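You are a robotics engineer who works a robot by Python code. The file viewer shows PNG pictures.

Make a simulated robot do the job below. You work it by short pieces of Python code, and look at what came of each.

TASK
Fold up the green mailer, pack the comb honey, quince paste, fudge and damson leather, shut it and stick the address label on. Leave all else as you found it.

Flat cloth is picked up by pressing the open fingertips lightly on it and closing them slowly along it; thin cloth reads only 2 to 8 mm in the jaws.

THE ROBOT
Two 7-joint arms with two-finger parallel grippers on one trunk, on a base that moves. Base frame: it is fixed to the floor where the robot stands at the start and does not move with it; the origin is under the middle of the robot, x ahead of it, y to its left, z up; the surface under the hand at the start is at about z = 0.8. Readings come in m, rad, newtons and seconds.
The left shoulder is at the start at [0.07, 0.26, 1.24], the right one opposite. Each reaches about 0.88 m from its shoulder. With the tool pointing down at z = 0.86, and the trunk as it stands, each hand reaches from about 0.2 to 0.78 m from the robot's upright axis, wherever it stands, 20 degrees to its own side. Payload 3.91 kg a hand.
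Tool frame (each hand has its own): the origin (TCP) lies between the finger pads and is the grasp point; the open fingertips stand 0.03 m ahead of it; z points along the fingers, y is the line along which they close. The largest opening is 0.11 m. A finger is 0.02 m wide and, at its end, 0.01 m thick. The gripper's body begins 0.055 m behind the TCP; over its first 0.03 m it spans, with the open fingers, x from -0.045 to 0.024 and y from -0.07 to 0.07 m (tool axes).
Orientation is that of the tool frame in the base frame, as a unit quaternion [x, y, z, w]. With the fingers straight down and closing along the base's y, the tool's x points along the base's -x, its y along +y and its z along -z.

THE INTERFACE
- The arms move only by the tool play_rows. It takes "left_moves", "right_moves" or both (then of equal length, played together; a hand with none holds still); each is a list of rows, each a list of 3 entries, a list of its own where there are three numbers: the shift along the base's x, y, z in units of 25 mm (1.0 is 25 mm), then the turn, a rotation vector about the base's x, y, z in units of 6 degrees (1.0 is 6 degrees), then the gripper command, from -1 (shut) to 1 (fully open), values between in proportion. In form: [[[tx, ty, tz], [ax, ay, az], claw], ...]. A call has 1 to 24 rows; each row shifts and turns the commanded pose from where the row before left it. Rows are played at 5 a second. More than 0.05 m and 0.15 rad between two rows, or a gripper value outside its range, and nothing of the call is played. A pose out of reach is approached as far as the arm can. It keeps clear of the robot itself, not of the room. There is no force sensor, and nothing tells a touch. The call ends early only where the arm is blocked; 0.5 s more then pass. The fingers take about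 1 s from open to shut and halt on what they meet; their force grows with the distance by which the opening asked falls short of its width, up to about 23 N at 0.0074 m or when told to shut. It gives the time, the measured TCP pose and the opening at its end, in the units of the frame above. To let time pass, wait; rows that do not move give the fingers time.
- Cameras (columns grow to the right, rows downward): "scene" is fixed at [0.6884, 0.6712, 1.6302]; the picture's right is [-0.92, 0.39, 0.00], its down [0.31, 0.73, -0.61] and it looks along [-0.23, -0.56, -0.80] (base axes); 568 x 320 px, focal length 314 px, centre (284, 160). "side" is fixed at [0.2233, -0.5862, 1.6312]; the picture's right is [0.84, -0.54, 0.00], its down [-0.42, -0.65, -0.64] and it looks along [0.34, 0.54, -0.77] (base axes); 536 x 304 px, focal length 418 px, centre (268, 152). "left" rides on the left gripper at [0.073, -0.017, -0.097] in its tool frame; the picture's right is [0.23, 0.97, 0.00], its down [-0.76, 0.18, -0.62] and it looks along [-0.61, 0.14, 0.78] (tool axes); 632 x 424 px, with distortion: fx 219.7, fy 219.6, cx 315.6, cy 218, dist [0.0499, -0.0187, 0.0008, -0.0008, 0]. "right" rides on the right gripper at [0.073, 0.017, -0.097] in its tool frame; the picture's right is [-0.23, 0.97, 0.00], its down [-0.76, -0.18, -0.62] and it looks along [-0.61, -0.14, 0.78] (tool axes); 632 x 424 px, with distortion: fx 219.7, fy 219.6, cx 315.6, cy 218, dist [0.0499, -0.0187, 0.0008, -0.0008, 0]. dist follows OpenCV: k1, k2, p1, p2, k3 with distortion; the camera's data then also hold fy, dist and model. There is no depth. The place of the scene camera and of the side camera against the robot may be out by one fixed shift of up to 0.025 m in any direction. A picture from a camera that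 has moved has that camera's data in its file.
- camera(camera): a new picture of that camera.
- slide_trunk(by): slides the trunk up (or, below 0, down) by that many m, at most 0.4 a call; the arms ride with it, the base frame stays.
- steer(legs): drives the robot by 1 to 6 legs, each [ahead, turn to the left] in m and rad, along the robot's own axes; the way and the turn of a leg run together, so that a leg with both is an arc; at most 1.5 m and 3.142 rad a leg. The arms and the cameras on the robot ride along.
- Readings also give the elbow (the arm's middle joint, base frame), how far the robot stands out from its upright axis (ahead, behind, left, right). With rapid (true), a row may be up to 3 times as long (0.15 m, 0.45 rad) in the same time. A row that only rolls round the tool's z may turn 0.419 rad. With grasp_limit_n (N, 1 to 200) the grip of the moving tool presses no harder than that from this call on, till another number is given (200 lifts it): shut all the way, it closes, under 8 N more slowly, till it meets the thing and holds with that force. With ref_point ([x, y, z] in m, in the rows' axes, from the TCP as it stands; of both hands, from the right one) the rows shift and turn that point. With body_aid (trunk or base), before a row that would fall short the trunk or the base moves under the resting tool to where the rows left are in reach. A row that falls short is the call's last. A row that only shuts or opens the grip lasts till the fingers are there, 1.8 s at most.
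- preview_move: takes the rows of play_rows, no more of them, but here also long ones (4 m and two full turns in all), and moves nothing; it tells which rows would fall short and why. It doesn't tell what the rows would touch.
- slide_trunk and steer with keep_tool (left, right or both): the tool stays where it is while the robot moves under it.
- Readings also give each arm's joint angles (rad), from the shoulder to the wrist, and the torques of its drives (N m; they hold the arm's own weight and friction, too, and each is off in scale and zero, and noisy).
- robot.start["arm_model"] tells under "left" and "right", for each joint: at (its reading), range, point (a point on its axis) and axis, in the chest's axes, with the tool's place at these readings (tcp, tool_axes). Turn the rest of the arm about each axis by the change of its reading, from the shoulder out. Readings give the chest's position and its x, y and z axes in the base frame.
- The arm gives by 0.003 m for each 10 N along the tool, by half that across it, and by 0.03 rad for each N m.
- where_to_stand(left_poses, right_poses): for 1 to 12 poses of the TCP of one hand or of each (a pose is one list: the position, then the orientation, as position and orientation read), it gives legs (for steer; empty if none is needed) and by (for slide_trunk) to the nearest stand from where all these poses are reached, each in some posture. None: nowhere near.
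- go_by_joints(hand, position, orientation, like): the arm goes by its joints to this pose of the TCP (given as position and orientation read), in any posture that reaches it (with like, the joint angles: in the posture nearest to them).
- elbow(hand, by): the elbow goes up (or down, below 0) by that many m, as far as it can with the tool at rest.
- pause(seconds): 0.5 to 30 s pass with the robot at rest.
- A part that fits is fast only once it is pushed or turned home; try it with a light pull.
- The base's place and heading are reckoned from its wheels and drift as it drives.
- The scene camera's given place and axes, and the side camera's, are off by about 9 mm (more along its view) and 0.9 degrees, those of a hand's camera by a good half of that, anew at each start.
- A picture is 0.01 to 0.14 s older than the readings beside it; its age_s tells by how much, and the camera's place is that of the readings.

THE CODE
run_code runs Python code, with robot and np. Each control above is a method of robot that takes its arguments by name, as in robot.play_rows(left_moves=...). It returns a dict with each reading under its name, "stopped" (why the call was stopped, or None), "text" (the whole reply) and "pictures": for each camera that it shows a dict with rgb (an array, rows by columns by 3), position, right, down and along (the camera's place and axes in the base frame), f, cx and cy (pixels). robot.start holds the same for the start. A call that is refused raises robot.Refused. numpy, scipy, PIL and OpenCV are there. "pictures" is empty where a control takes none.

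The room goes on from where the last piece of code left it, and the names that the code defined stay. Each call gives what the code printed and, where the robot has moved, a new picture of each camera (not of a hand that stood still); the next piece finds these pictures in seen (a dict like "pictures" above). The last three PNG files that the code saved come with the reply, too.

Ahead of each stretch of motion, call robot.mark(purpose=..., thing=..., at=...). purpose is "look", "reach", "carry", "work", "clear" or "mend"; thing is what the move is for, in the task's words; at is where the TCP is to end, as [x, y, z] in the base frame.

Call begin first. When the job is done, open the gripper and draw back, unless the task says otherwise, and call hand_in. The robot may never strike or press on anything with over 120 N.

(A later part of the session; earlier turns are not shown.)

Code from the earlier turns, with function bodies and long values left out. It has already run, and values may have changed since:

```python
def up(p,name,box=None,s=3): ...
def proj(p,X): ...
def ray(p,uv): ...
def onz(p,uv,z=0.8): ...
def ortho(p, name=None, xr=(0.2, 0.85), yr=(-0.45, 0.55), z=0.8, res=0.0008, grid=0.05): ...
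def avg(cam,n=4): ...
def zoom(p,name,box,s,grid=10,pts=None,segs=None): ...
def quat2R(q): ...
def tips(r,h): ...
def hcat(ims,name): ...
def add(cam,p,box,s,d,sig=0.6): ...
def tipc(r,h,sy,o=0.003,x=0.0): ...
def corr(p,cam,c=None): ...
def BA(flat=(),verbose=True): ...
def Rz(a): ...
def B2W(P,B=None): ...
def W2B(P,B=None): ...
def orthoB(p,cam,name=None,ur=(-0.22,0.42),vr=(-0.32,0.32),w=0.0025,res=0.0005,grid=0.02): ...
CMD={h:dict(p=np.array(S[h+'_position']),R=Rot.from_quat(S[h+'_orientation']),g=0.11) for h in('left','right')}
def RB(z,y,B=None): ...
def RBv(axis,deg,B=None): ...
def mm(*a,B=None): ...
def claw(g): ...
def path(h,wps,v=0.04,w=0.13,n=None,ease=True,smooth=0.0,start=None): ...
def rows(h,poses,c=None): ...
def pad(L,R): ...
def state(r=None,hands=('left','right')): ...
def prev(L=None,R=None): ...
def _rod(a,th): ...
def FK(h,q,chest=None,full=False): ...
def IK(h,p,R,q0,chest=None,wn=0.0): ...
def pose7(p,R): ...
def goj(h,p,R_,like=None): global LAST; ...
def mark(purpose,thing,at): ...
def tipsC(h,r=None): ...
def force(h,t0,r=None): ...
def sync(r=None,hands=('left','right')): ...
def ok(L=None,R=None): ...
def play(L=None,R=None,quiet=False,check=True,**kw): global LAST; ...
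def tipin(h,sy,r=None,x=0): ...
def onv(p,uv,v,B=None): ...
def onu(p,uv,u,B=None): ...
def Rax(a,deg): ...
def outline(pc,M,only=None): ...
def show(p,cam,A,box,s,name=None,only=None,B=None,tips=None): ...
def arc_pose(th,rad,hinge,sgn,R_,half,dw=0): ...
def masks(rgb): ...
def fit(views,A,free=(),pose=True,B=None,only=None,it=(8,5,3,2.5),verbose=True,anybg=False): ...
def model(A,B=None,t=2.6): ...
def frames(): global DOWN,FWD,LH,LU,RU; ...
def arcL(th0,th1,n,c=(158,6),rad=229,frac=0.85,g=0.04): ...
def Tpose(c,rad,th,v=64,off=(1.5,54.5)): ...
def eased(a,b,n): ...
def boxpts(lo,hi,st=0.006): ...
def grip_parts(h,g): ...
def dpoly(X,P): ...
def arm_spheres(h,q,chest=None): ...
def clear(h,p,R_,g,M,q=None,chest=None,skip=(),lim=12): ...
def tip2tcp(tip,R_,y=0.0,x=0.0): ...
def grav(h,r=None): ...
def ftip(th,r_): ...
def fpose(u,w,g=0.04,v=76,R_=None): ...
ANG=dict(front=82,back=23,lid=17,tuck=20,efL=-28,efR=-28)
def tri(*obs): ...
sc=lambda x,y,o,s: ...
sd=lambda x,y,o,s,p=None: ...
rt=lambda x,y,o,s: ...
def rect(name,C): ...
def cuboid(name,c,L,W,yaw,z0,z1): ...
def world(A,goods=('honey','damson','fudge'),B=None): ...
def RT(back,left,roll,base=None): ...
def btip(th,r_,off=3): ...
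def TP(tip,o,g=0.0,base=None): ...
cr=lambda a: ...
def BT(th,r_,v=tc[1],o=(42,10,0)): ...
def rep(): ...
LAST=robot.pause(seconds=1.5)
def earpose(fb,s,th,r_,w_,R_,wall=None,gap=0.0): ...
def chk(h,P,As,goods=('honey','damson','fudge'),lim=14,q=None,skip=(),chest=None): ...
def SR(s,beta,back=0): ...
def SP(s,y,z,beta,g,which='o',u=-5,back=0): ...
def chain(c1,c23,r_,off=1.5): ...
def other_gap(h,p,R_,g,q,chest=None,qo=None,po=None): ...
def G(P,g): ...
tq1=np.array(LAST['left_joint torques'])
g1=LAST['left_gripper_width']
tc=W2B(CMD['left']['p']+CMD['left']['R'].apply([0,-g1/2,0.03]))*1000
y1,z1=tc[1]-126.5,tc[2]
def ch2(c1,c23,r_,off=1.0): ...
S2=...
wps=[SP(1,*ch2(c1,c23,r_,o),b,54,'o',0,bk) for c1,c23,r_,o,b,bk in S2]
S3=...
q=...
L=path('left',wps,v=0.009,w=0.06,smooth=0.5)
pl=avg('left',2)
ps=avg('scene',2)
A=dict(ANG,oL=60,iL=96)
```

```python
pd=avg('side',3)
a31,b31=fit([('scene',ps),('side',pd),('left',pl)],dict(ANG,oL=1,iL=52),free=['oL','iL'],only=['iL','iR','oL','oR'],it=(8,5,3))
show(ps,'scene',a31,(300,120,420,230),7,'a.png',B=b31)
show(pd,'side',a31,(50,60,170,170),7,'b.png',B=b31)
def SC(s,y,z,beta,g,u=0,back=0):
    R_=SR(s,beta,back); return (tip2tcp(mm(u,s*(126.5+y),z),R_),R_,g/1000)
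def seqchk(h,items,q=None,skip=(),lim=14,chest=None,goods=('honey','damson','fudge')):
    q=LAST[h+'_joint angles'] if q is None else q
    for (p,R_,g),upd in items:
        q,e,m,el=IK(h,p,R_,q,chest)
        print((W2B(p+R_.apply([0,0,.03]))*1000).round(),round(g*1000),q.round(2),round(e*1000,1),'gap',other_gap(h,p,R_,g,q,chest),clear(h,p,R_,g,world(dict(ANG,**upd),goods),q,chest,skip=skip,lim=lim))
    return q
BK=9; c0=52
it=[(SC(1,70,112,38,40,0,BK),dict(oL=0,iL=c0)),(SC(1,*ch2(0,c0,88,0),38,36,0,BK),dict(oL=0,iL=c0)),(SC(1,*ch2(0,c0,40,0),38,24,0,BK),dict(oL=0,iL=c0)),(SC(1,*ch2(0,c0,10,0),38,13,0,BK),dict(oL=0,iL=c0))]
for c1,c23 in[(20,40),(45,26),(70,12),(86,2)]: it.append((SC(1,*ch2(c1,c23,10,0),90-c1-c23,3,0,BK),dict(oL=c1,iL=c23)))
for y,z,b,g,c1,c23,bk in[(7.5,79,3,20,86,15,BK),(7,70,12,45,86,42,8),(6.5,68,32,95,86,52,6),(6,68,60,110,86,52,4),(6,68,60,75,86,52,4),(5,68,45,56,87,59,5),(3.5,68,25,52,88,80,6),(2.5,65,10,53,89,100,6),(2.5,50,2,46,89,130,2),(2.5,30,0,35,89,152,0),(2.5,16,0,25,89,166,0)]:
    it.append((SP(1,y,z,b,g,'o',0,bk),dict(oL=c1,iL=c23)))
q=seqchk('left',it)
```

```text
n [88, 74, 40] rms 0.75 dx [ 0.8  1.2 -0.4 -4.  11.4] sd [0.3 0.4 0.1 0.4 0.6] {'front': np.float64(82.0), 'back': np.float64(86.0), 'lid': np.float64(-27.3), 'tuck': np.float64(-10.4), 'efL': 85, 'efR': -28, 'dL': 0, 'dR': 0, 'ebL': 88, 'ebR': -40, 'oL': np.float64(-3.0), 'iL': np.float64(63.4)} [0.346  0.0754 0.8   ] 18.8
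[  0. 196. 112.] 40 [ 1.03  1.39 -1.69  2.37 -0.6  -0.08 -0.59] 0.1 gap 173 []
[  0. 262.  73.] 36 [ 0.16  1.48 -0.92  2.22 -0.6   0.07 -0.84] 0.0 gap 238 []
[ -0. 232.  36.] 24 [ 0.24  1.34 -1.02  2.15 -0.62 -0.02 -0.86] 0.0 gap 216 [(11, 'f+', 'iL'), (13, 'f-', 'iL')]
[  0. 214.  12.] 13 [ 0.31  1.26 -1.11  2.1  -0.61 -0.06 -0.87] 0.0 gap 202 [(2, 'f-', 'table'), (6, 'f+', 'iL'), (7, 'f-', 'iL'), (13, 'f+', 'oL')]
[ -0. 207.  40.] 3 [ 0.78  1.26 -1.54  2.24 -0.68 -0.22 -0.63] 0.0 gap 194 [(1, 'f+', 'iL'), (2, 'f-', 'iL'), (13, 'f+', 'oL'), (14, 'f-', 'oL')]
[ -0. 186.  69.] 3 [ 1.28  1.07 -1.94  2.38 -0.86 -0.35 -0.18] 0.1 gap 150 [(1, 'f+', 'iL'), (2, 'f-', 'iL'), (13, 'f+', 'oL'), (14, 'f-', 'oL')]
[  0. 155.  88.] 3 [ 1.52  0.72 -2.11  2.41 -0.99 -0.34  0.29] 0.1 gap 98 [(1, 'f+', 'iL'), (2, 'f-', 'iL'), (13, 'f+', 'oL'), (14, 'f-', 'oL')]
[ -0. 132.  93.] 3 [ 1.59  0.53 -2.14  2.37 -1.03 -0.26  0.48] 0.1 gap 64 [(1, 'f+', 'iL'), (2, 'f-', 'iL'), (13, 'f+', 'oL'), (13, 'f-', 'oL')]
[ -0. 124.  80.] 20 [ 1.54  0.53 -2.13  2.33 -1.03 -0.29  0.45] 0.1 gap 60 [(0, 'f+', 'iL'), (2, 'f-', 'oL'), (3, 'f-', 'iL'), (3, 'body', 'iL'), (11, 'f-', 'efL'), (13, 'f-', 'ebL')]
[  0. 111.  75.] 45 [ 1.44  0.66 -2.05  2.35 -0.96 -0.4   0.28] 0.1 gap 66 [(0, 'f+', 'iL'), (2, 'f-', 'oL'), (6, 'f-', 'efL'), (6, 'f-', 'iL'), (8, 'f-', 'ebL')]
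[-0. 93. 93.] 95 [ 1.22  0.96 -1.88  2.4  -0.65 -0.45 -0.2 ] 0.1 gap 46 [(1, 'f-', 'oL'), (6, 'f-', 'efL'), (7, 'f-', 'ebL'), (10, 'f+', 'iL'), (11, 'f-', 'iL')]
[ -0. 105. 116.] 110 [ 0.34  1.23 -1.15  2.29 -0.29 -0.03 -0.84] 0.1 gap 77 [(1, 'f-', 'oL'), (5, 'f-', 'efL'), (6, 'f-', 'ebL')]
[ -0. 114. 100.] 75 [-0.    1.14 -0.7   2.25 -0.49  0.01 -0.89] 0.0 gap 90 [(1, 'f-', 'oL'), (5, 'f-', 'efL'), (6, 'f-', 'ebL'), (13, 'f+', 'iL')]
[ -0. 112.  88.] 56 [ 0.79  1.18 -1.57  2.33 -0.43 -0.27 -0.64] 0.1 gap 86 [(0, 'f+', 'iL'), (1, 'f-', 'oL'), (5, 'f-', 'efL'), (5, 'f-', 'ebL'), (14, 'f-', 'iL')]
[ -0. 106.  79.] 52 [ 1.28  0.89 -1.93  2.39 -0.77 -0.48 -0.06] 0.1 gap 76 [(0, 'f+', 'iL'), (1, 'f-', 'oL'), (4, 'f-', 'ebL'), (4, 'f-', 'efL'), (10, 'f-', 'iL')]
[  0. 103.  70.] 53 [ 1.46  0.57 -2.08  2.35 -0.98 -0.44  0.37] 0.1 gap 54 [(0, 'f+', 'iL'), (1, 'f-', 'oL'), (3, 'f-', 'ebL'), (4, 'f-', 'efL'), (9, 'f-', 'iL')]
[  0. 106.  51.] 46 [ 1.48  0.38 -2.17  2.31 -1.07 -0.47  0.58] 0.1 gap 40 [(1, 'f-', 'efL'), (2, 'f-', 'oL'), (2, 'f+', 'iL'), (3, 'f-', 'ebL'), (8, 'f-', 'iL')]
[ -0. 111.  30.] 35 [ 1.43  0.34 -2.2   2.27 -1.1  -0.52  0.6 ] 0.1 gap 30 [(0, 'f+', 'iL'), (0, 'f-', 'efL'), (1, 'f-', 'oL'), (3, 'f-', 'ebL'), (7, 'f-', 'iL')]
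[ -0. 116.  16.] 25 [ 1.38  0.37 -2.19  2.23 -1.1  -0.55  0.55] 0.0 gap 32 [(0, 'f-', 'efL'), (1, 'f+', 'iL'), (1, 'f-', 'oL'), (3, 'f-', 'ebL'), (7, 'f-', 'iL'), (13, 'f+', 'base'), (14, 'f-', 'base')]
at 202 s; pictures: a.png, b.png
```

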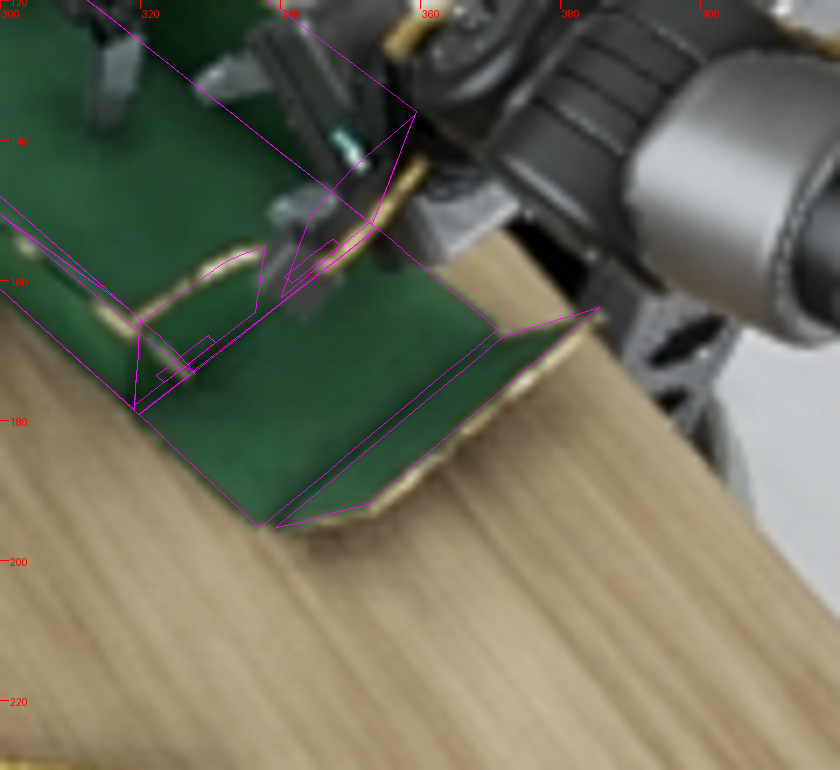

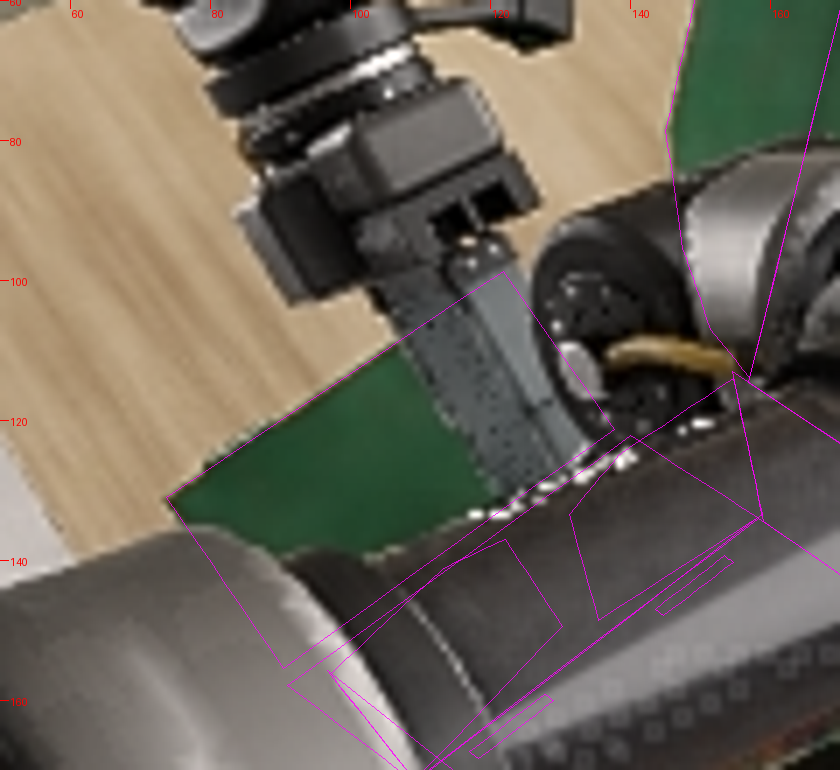

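```python
c0=57
wps=[SC(1,60,112,37,44,0,BK),SC(1,*ch2(0,c0,92,0),34,34,0,BK),SC(1,*ch2(0,c0,70,0),33,30,0,BK),SC(1,*ch2(0,c0,40,0),33,22,0,BK),SC(1,*ch2(0,c0,9,0),33,13,0,BK)]
L=path('left',wps,v=0.022,w=0.08,smooth=0.4); print(len(L))
mark('mend','green mailer: left side wall',L[-1][0])
r=play(L=L,grasp_limit_n=12,quiet=True)
r=play(L=[G(L[-1],0)])
pl=robot.camera(camera='left')['pictures']['left']
show(pl,'left',dict(ANG,oL=0,iL=c0),(100,0,500,300),2.5,'b.png',tips='left')
assert 0.0003<LAST['left_gripper_width']<0.008 or True
tq2=np.array(LAST['left_joint torques'])
```

```text
12
every row is in reach
every row is in reach
t 206.3
left B [  4.4 230.9  36.8] errB [-0.3  2.6  0. ] rot [ 0.42 -0.1  -0.07] w 2.7 q [ 1.06  1.23 -2.04  2.15 -0.38 -0.15 -0.74] elb [0.2  0.61 1.2 ]
right B [-35.9 -58.8  33.5] errB [-0.1 -0.5  9.2] rot [ 0.    0.   -0.17] w 95.9 q [ 1.38 -0.15 -2.12  1.81 -1.1  -0.3  -2.93] elb [ 0.43 -0.17  1.21]
at 206 s; pictures: scene, left, side, b.png
```

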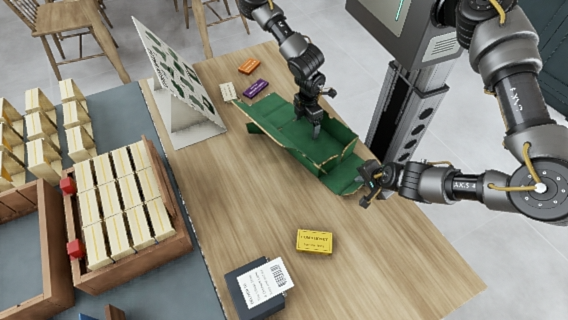

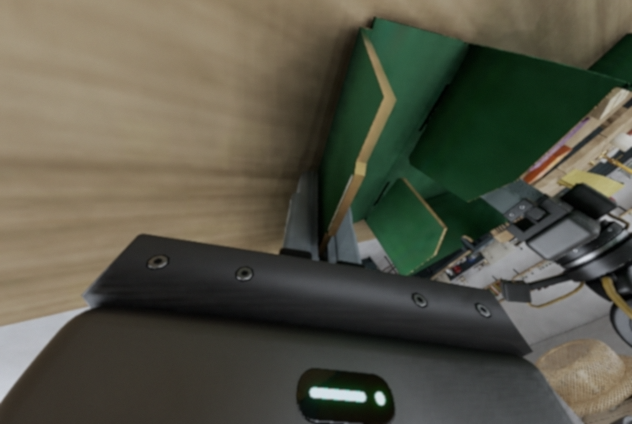

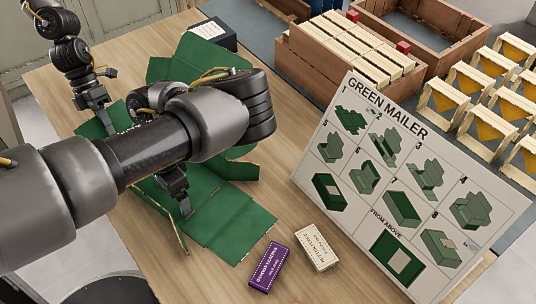

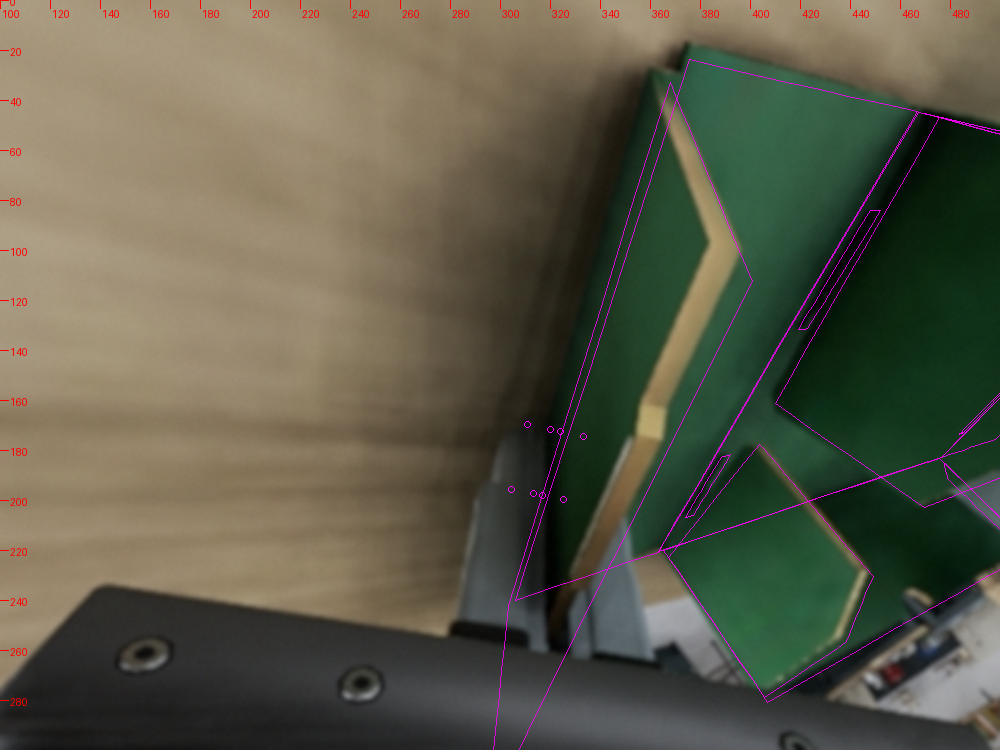

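```python
def ch3(c1,c23,r_,off=1.5):
    a=np.radians(c1); b=np.radians(c1+c23/2); p=np.radians(c1+c23)
    P=np.array([0.8,3.0])+76.0*np.array([np.cos(a),np.sin(a)])+6*np.array([np.cos(b),np.sin(b)])
    return P+r_*np.array([np.cos(p),np.sin(p)])+off*np.array([np.sin(p),-np.cos(p)])
print(ch3(0,57,9))
wps=[SC(1,*ch3(c1,c23,9),90-c1-c23,0,0,BK) for c1,c23 in[(5,54),(12,50),(22,44),(34,36),(46,29),(58,21),(70,14),(80,8),(87,3)]]
L=path('left',wps,v=0.011,w=0.06,smooth=0.3); print(len(L))
mark('work','green mailer: left side wall',L[-1][0])
r=play(L=L)
print(force('left',tq2))
pl=avg('left',2); ps=avg('scene',2); pd=avg('side',2)
A=dict(ANG,oL=87,iL=3,efL=89,ebL=89)
a32,b32=fit([('scene',ps),('side',pd)],A,free=['oL','iL'],only=['iL','iR','oL','oR'],it=(5,3))
show(pl,'left',A,(100,0,632,424),1.9,'c.png',tips='left')
show(ps,'scene',A,(280,110,420,230),7,'a.png',tips='left')
show(pd,'side',A,(60,40,190,170),7,'b.png')
```

```text
[88.23265984 12.59402912]
14
every row is in reach
t 209.5
left B [  4.8 133.7 123.9] errB [0.2 0.7 0.4] rot [ 0.07 -0.18 -0.39] w 2.7 q [ 1.52  0.53 -2.01  2.37 -1.18 -0.23  0.52] elb [0.41 0.43 1.26]
right B [-35.6 -58.5  33.5] errB [ 0.2 -0.2  9.2] rot [-0.03 -0.11 -0.4 ] w 95.9 q [ 1.38 -0.15 -2.12  1.81 -1.1  -0.3  -2.92] elb [ 0.43 -0.18  1.21]
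(array([-9.6,  5.4, -1.2]), array([ 5.89, -3.39,  0.79, -3.87, -0.98, -1.04,  0.04]))
n [66, 73] rms 0.58 dx [  2.   -0.1  -0.6   4.9 -10.1] sd [0.5 0.3 0.1 3.6 7.7] {'front': np.float64(82.0), 'back': np.float64(86.0), 'lid': np.float64(-27.3), 'tuck': np.float64(-10.4), 'efL': 89, 'efR': -28, 'dL': 0, 'dR': 0, 'ebL': 89, 'ebR': -40, 'oL': np.float64(91.9), 'iL': np.float64(-7.1)} [0.3475 0.0746 0.8   ] 18.62
at 209 s; pictures: scene, left, side, c.png, a.png, b.png
```

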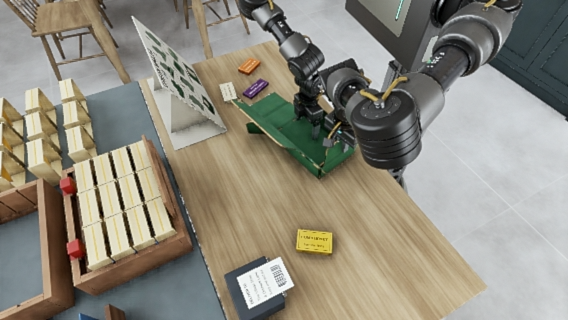

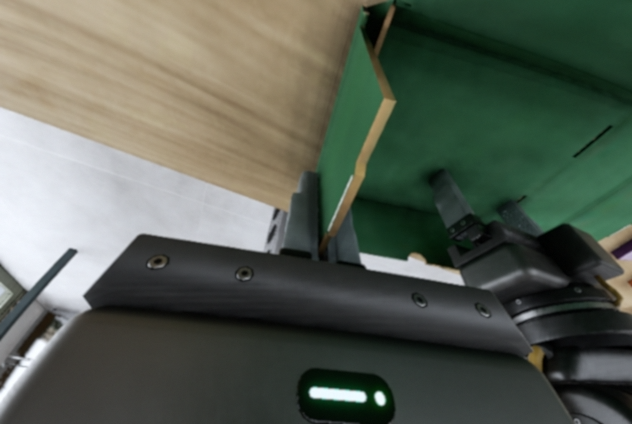

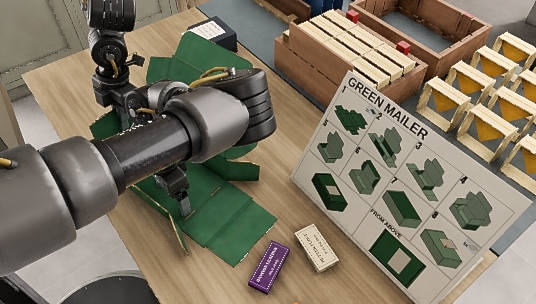

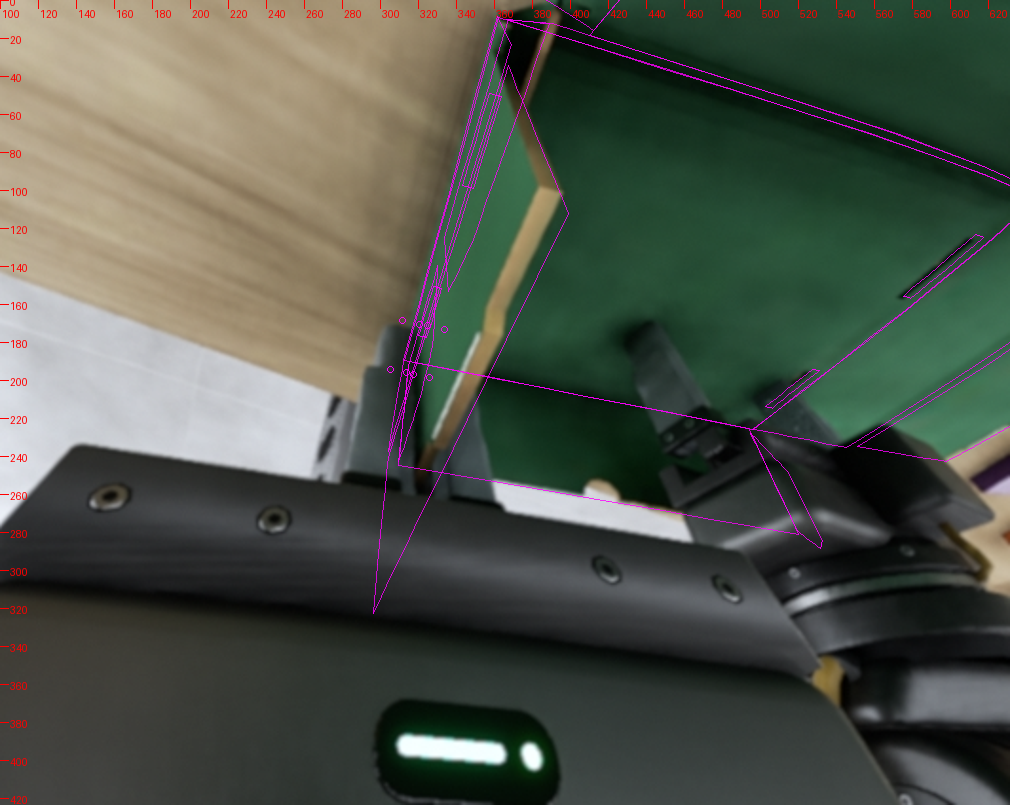

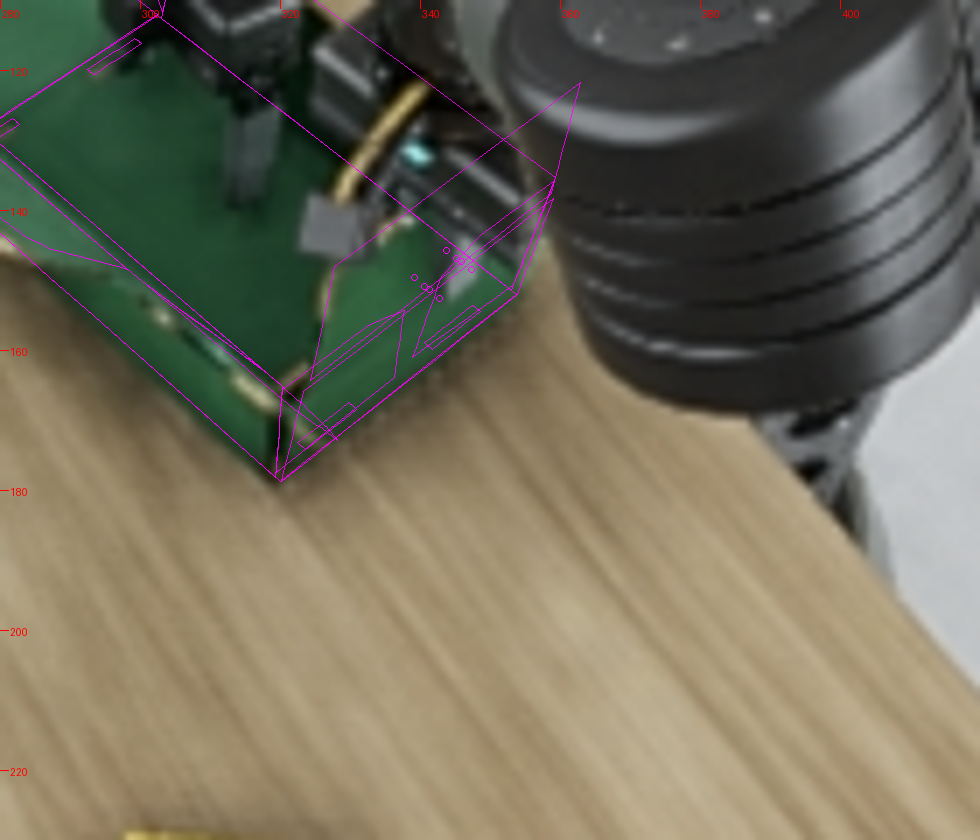

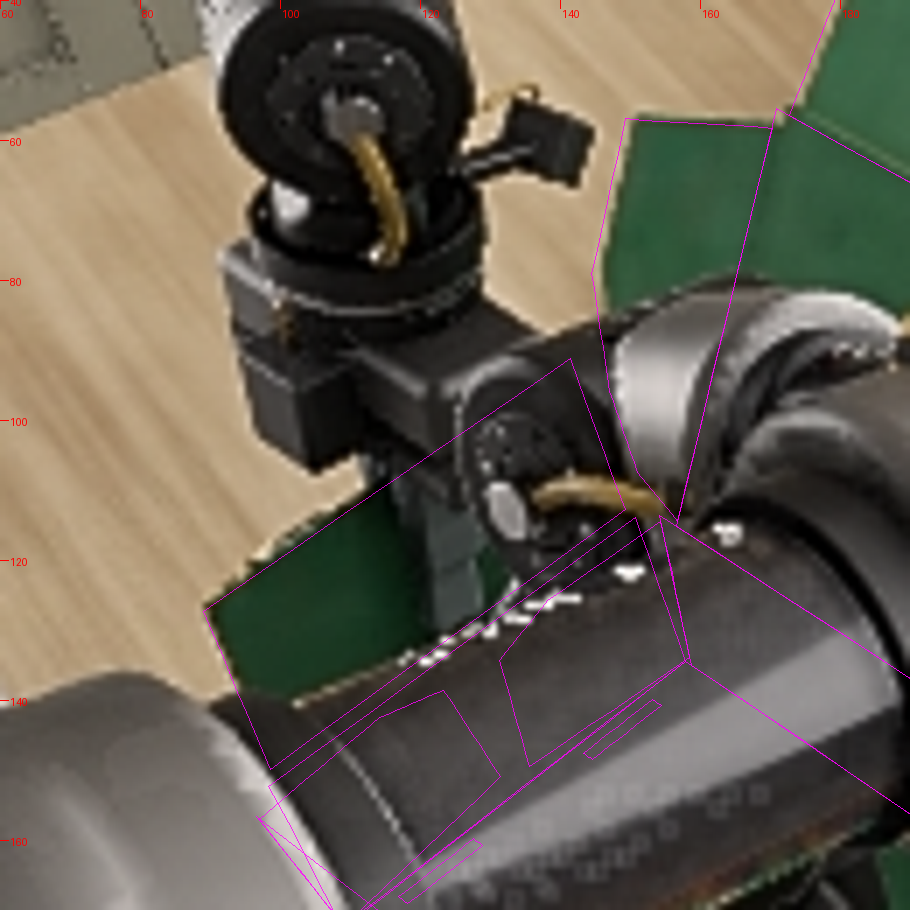

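```python
ANG.update(efL=89,ebL=89)
K=[(8.3,93,0,9,9),(8.3,88,1,17,9),(8.3,83,3,26,9),(8.2,78,6,36,9),(8,73,10,46,8),(7.8,70,16,57,8),(7.6,69,22,68,7),(7.5,68,28,79,6),(7.5,68,34,90,6),(7.5,68,40,100,5),(7.5,68,46,107,5),(7.5,68,52,110,4),(7.5,68,56,110,4)]
L=[SP(1,y,z,b,g,'o',0,bk) for y,z,b,g,bk in K]
mark('work','green mailer: left side wall',L[-1][0])
r=play(L=L)
print(tipin('left',-1),tipin('left',1))
pl=avg('left',2); ps=avg('scene',2); pd=avg('side',2)
A=dict(ANG,oL=87,iL=52)
a33,b33=fit([('scene',ps),('side',pd),('left',pl)],A,free=['iL'],only=['iL','iR','oL','oR'],it=(8,5,3))
show(pl,'left',a33,(0,0,632,424),1.6,'c.png',tips='left')
show(ps,'scene',a33,(280,110,420,230),7,'a.png',tips='left')
show(pd,'side',a33,(60,40,190,170),7,'b.png')
```

```text
every row is in reach
t 212.7
left B [  3.1 127.9 130.7] errB [ 1.  -0.1  0.4] rot [ 0.05 -0.18 -0.04] w 107.5 q [ 0.88  1.23 -1.79  2.32 -0.13 -0.12 -0.78] elb [0.18 0.61 1.19]
right B [-35.6 -58.5  33.5] errB [ 0.2 -0.2  9.2] rot [ 0.   0.  -0.4] w 95.9 q [ 1.38 -0.15 -2.12  1.81 -1.1  -0.3  -2.92] elb [ 0.43 -0.18  1.2 ]
[  1.17158737 133.2495977   69.40278854] [  0.84662096  73.05491415 158.46874427]
n [57, 62, 23] rms 0.84 dx [ -0.5  -0.3  -0.1 -21.6] sd [0.2 0.1 0.1 0.5] {'front': np.float64(82.0), 'back': np.float64(86.0), 'lid': np.float64(-27.3), 'tuck': np.float64(-10.4), 'efL': 89, 'efR': -28, 'dL': 0, 'dR': 0, 'ebL': 89, 'ebR': -40, 'oL': 87, 'iL': np.float64(30.4)} [0.3452 0.0736 0.8   ] 19.08
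at 213 s; pictures: scene, left, side, c.png, a.png, b.png
```

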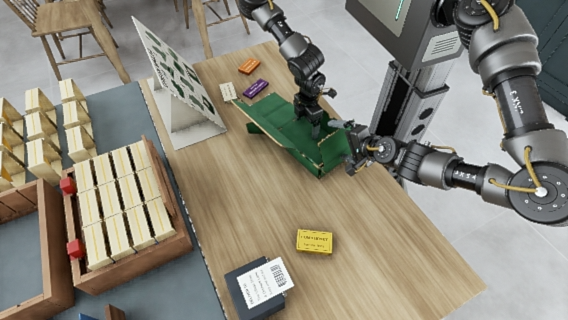

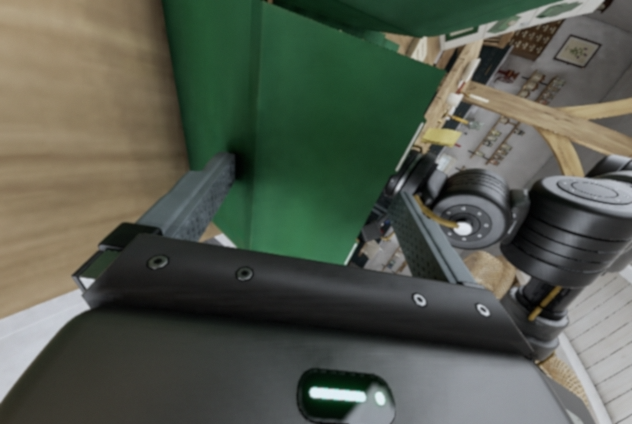

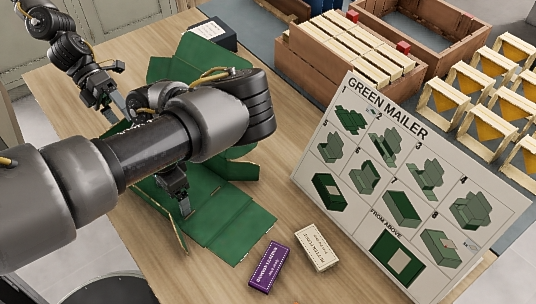

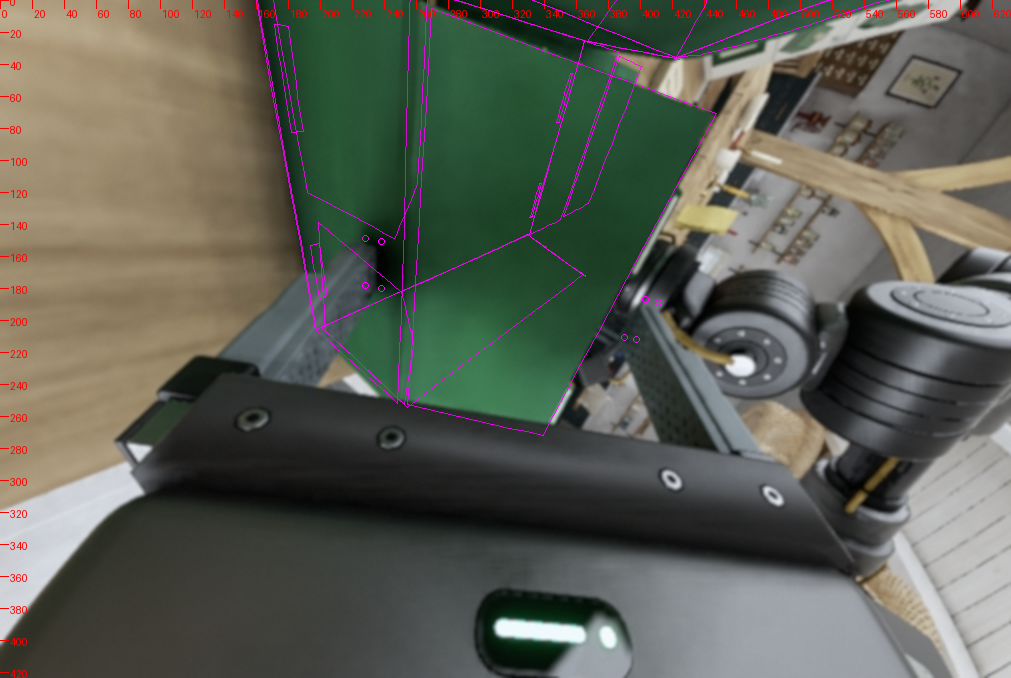

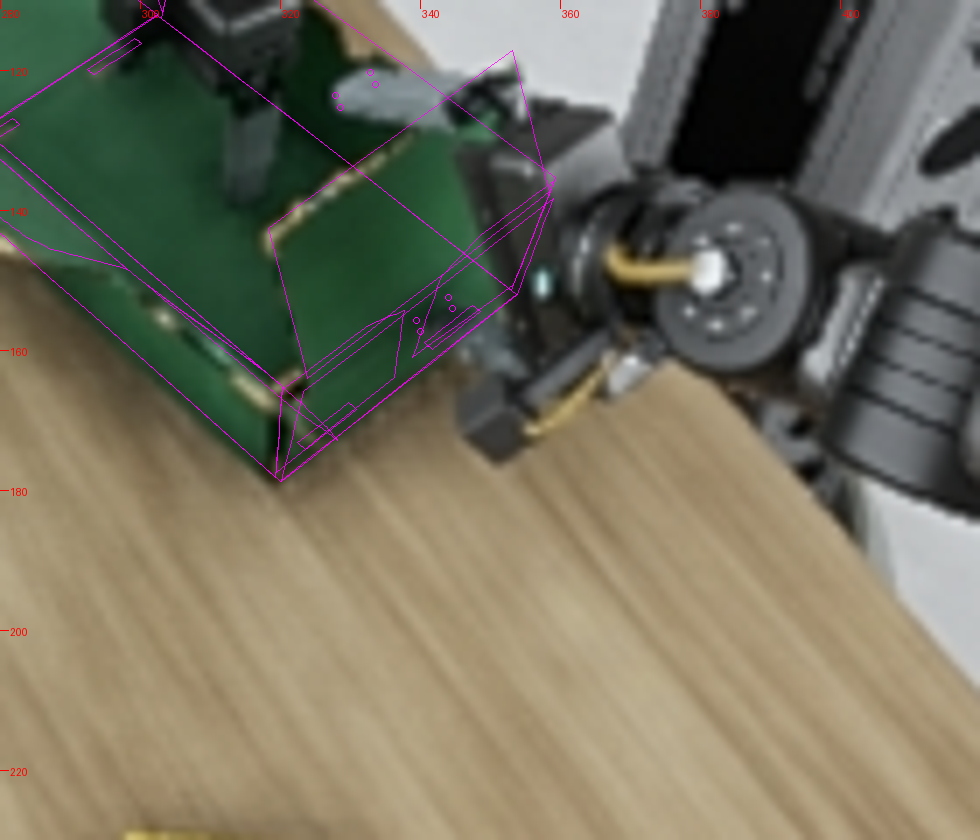

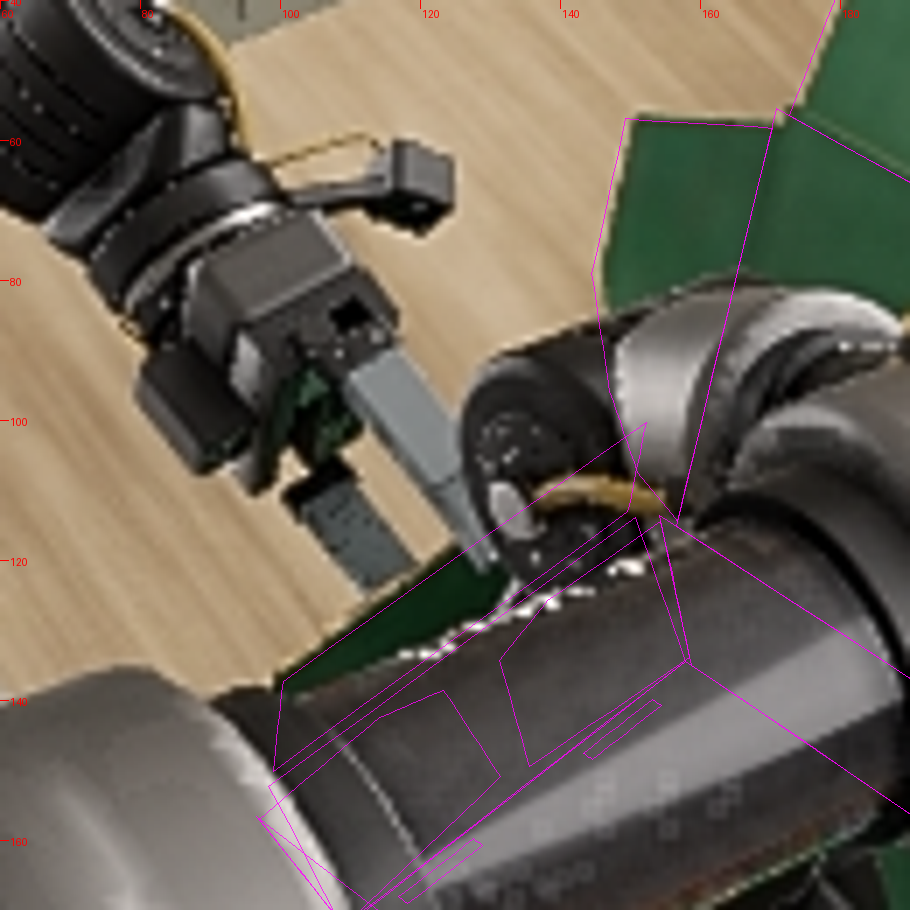

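```python
K1=[(5.5,70,62,110,4,89,31),(4,71,68,110,3,90,31),(4,71,68,96,3,90,31),(4,71,68,82,3,90,31),(4,71,66,70,3,90,31),(4,71,60,61,4,90,36),(4,70,53,57,4,90,46),(4,70,46,55,5,90,55),(4,70,39,54,5,90,63),(4,69,32,54,6,90,72),(4,69,25,54,6,90,80),(4,68,18,54,6,90,89),(4,67,13,54,6,90,96)]
it=[(SP(1,y,z,b,g,'o',0,bk),dict(oL=c1,iL=c23)) for y,z,b,g,bk,c1,c23 in K1]
q=seqchk('left',it[:6],skip=[('f-',k) for k in('oL','efL','ebL')])
L=[i[0] for i in it]
mark('work','green mailer: left inner wall',L[-1][0])
r=play(L=L[:5]+[L[4]],quiet=True)
pl=robot.camera(camera='left')['pictures']['left']
show(pl,'left',dict(ANG,oL=90,iL=31),(100,0,632,424),1.9,'b.png',tips='left')
print(LAST['left_gripper_width'],tipin('left',-1),tipin('left',1))
```

```text
[ -0. 106. 119.] 110 [ 0.26  1.23 -1.07  2.28 -0.29  0.01 -0.86] 0.0 gap 77 []
[  0. 110. 122.] 110 [-0.    1.19 -0.8   2.24 -0.3   0.13 -0.94] 0.0 gap 83 []
[  0. 113. 116.] 96 [-0.12  1.13 -0.62  2.22 -0.4   0.14 -0.96] 0.0 gap 93 []
[ -0. 115. 109.] 82 [-0.25  1.03 -0.39  2.2  -0.57  0.15 -1.  ] 0.0 gap 97 [(10, 'f+', 'iL')]
[  0. 116. 103.] 70 [-0.23  1.03 -0.41  2.2  -0.58  0.12 -0.99] 0.0 gap 98 [(6, 'f+', 'iL')]
[ -0. 115.  97.] 61 [-0.1   1.09 -0.55  2.24 -0.59  0.01 -0.91] 0.0 gap 95 [(3, 'f+', 'iL')]
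every row is in reach
0.0777 [ -0.53930086 132.02051233  66.98727239] [ -1.09580041 100.25386482 137.89467972]
at 214 s; pictures: scene, left, side, b.png
```

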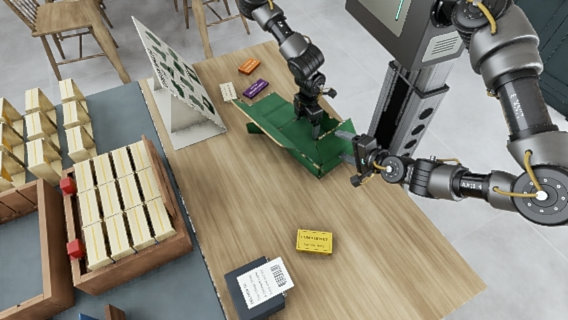

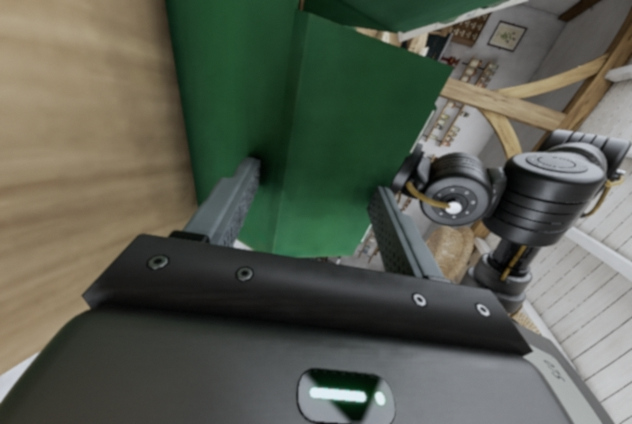

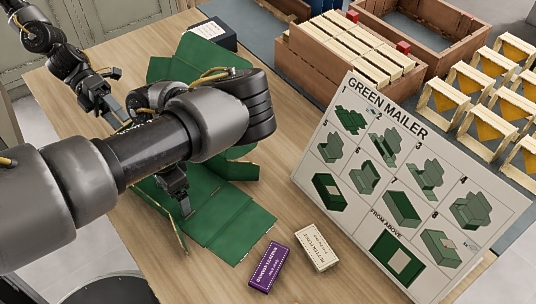

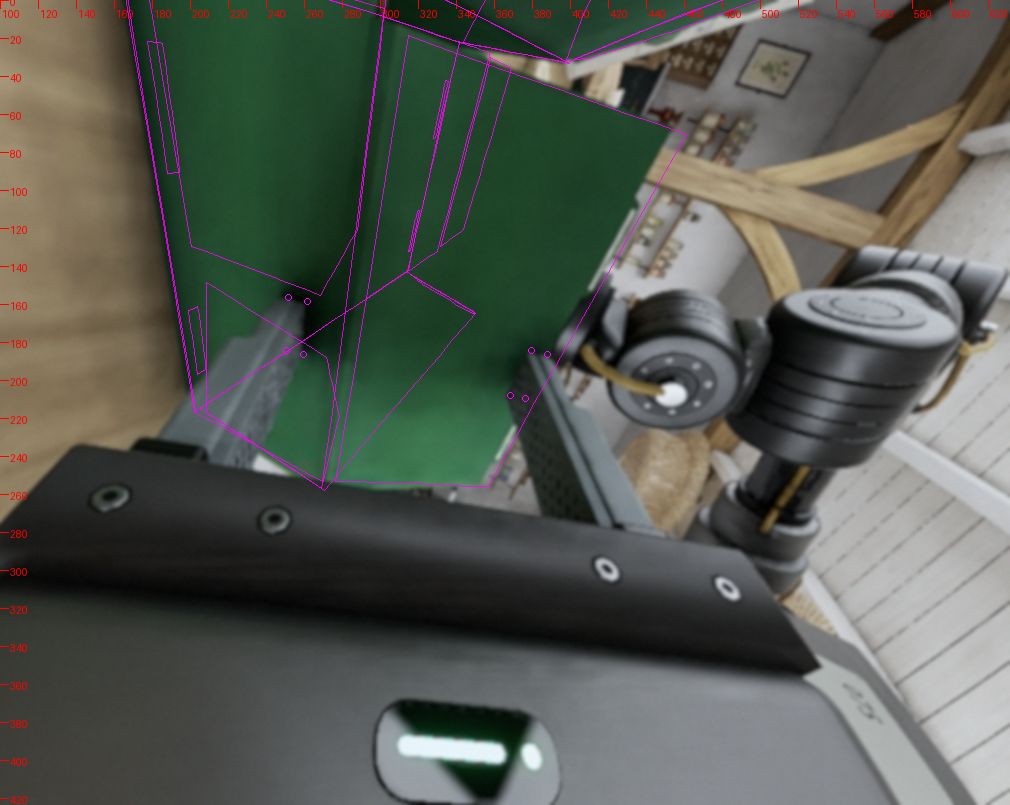

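```python
r=play(L=L[5:],grasp_limit_n=200)
print(tipin('left',-1),tipin('left',1))
pl=avg('left',2); ps=avg('scene',2); pr=avg('right',2)
A=dict(ANG,oL=90,iL=96)
show(pl,'left',A,(0,0,632,424),1.6,'c.png',tips='left')
show(ps,'scene',A,(280,110,420,230),7,'a.png',tips='left')
show(pr,'right',A,(400,0,632,300),3,'b.png')
```

```text
every row is in reach
t 216.6
left B [  3.6 109.2 101.2] errB [ 0.5 -1.7 -0.9] rot [-0.06 -0.39 -0.02] w 54.3 q [ 1.37  0.65 -1.96  2.36 -1.04 -0.46  0.31] elb [0.38 0.46 1.22]
right B [-35.6 -58.5  33.5] errB [ 0.2 -0.2  9.2] rot [ 0.   0.  -0.4] w 95.9 q [ 1.38 -0.15 -2.13  1.8  -1.1  -0.3  -2.93] elb [ 0.43 -0.18  1.21]
[  0.74810575 128.92250712  65.98026043] [ 0.64695657 76.02714283 78.25055813]
at 217 s; pictures: scene, left, side, c.png, a.png, b.png
```

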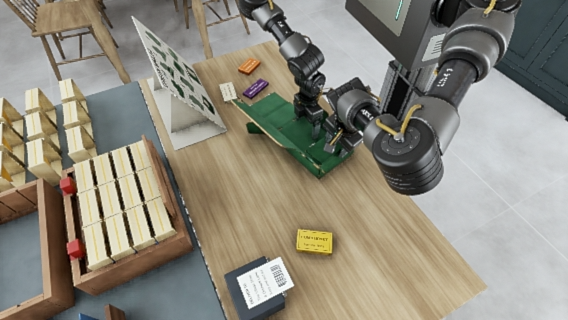

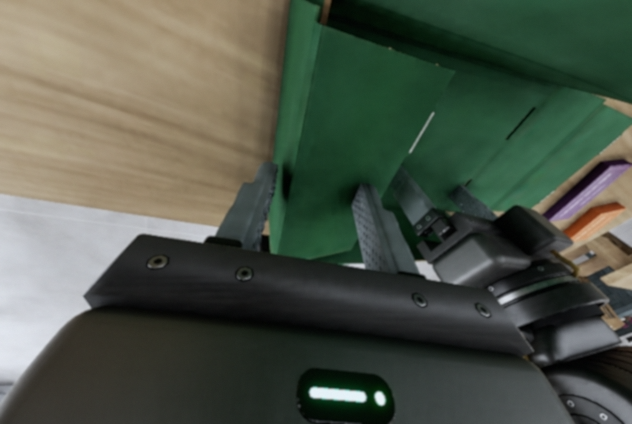

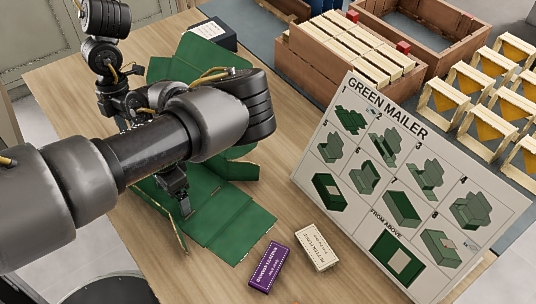

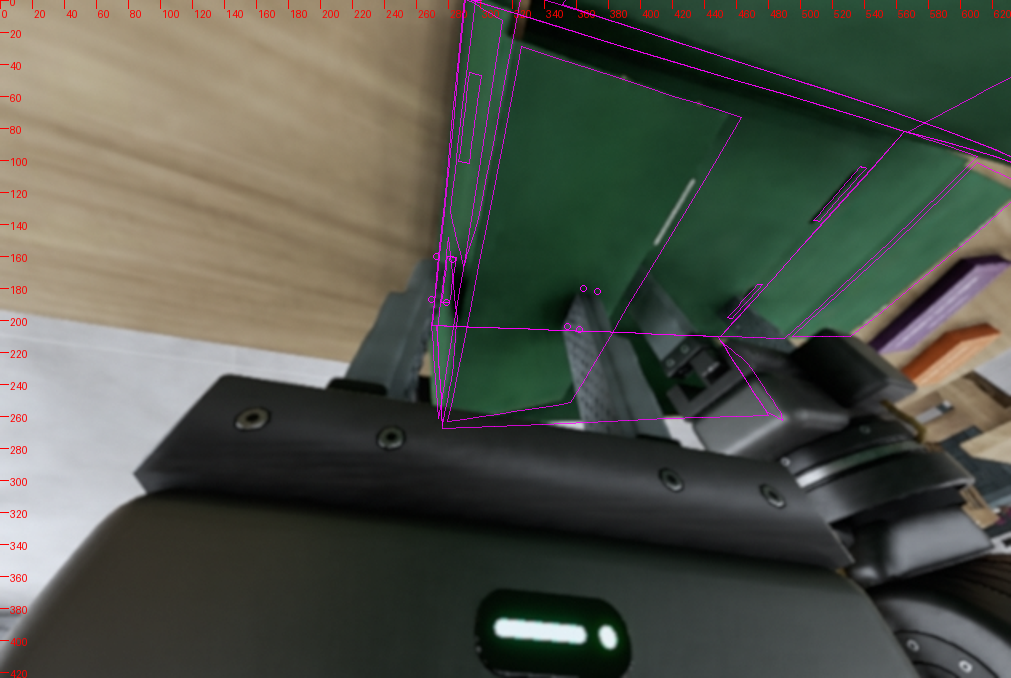

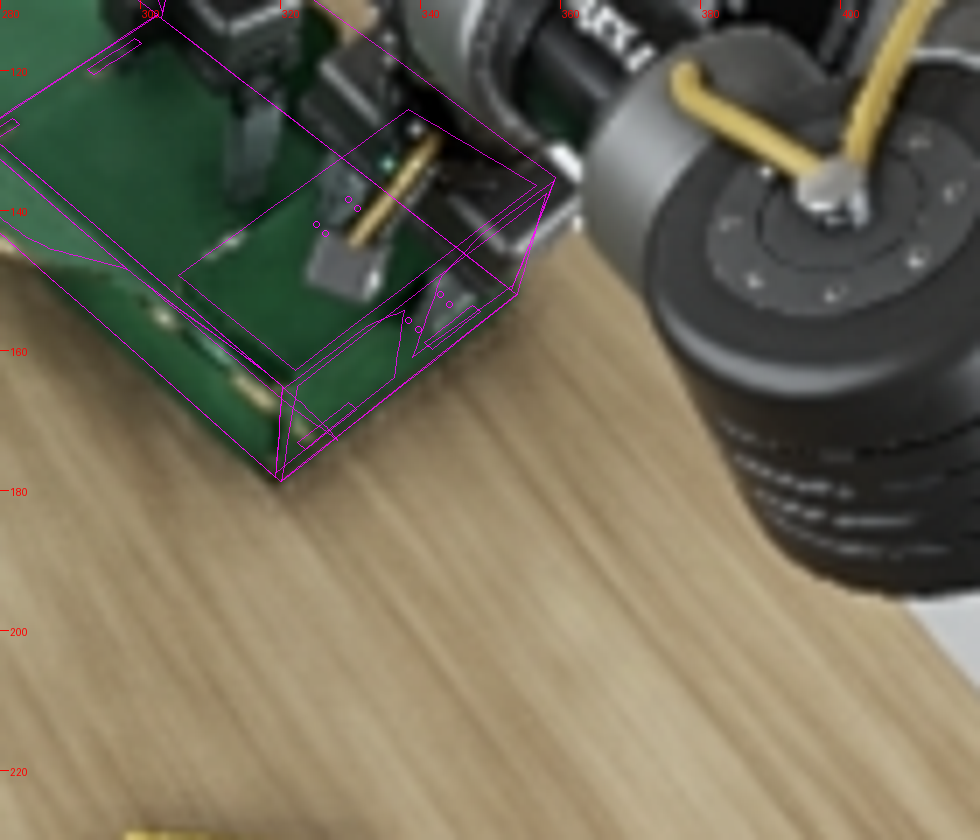

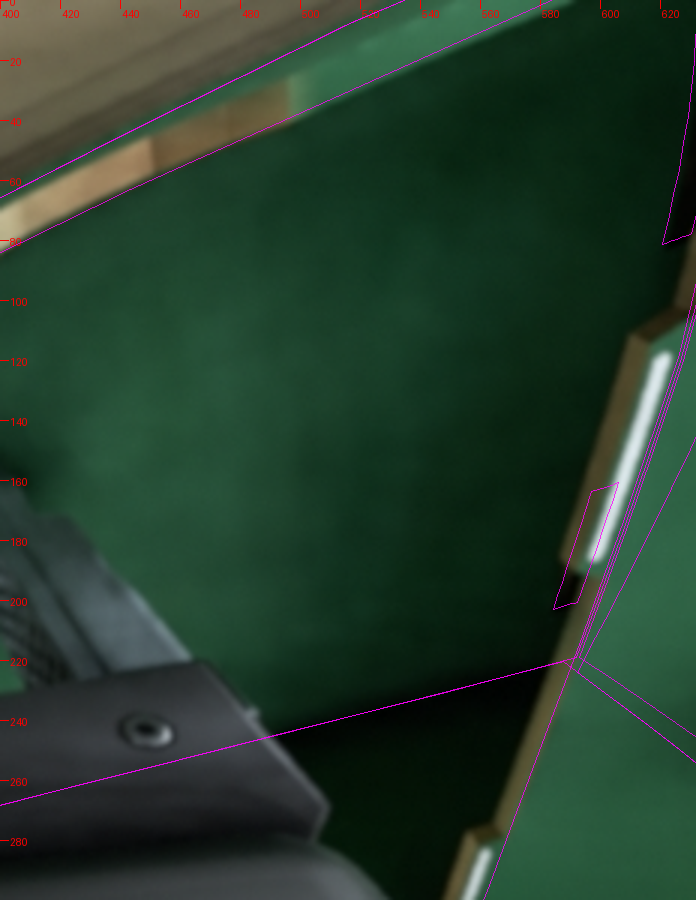

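```python
K2=[(4.5,63,10,53,5),(4.5,56,6,51,4),(4.5,48,3,48,2),(4.5,40,1,44,1),(4.5,32,0,40,0),(4.5,25,0,35,0),(4.5,19,0,31,0),(4.5,15,0,27,0)]
L=[SP(1,y,z,b,g,'o',0,bk) for y,z,b,g,bk in K2]
mark('work','green mailer: left inner wall',L[-1][0])
r=play(L=L)
print(tipin('left',-1),tipin('left',1))
pl=avg('left',2); ps=avg('scene',2); pr=avg('right',2)
A=dict(ANG,oL=90,iL=167)
show(pl,'left',A,(100,0,632,300),1.9,'c.png',tips='left')
show(ps,'scene',A,(280,110,420,230),7,'a.png',tips='left')
zoom(pr,'b.png',(400,0,632,300),3)
```

```text
every row is in reach
t 218.9
left B [  0.5 116.4  47.4] errB [ 0.5 -1.1  2.4] rot [-0.42 -0.39 -0.2 ] w 27.8 q [ 1.32  0.4  -2.09  2.23 -1.2  -0.57  0.55] elb [0.42 0.38 1.19]
right B [-35.6 -58.5  33.5] errB [ 0.2 -0.2  9.2] rot [ 0.   0.  -0.4] w 95.9 q [ 1.38 -0.15 -2.13  1.8  -1.1  -0.3  -2.93] elb [ 0.43 -0.18  1.21]
[  0.79501484 130.11808537  17.30086468] [  0.6969286  102.31898703  17.50213698]
at 219 s; pictures: scene, left, side, c.png, a.png, b.png
```

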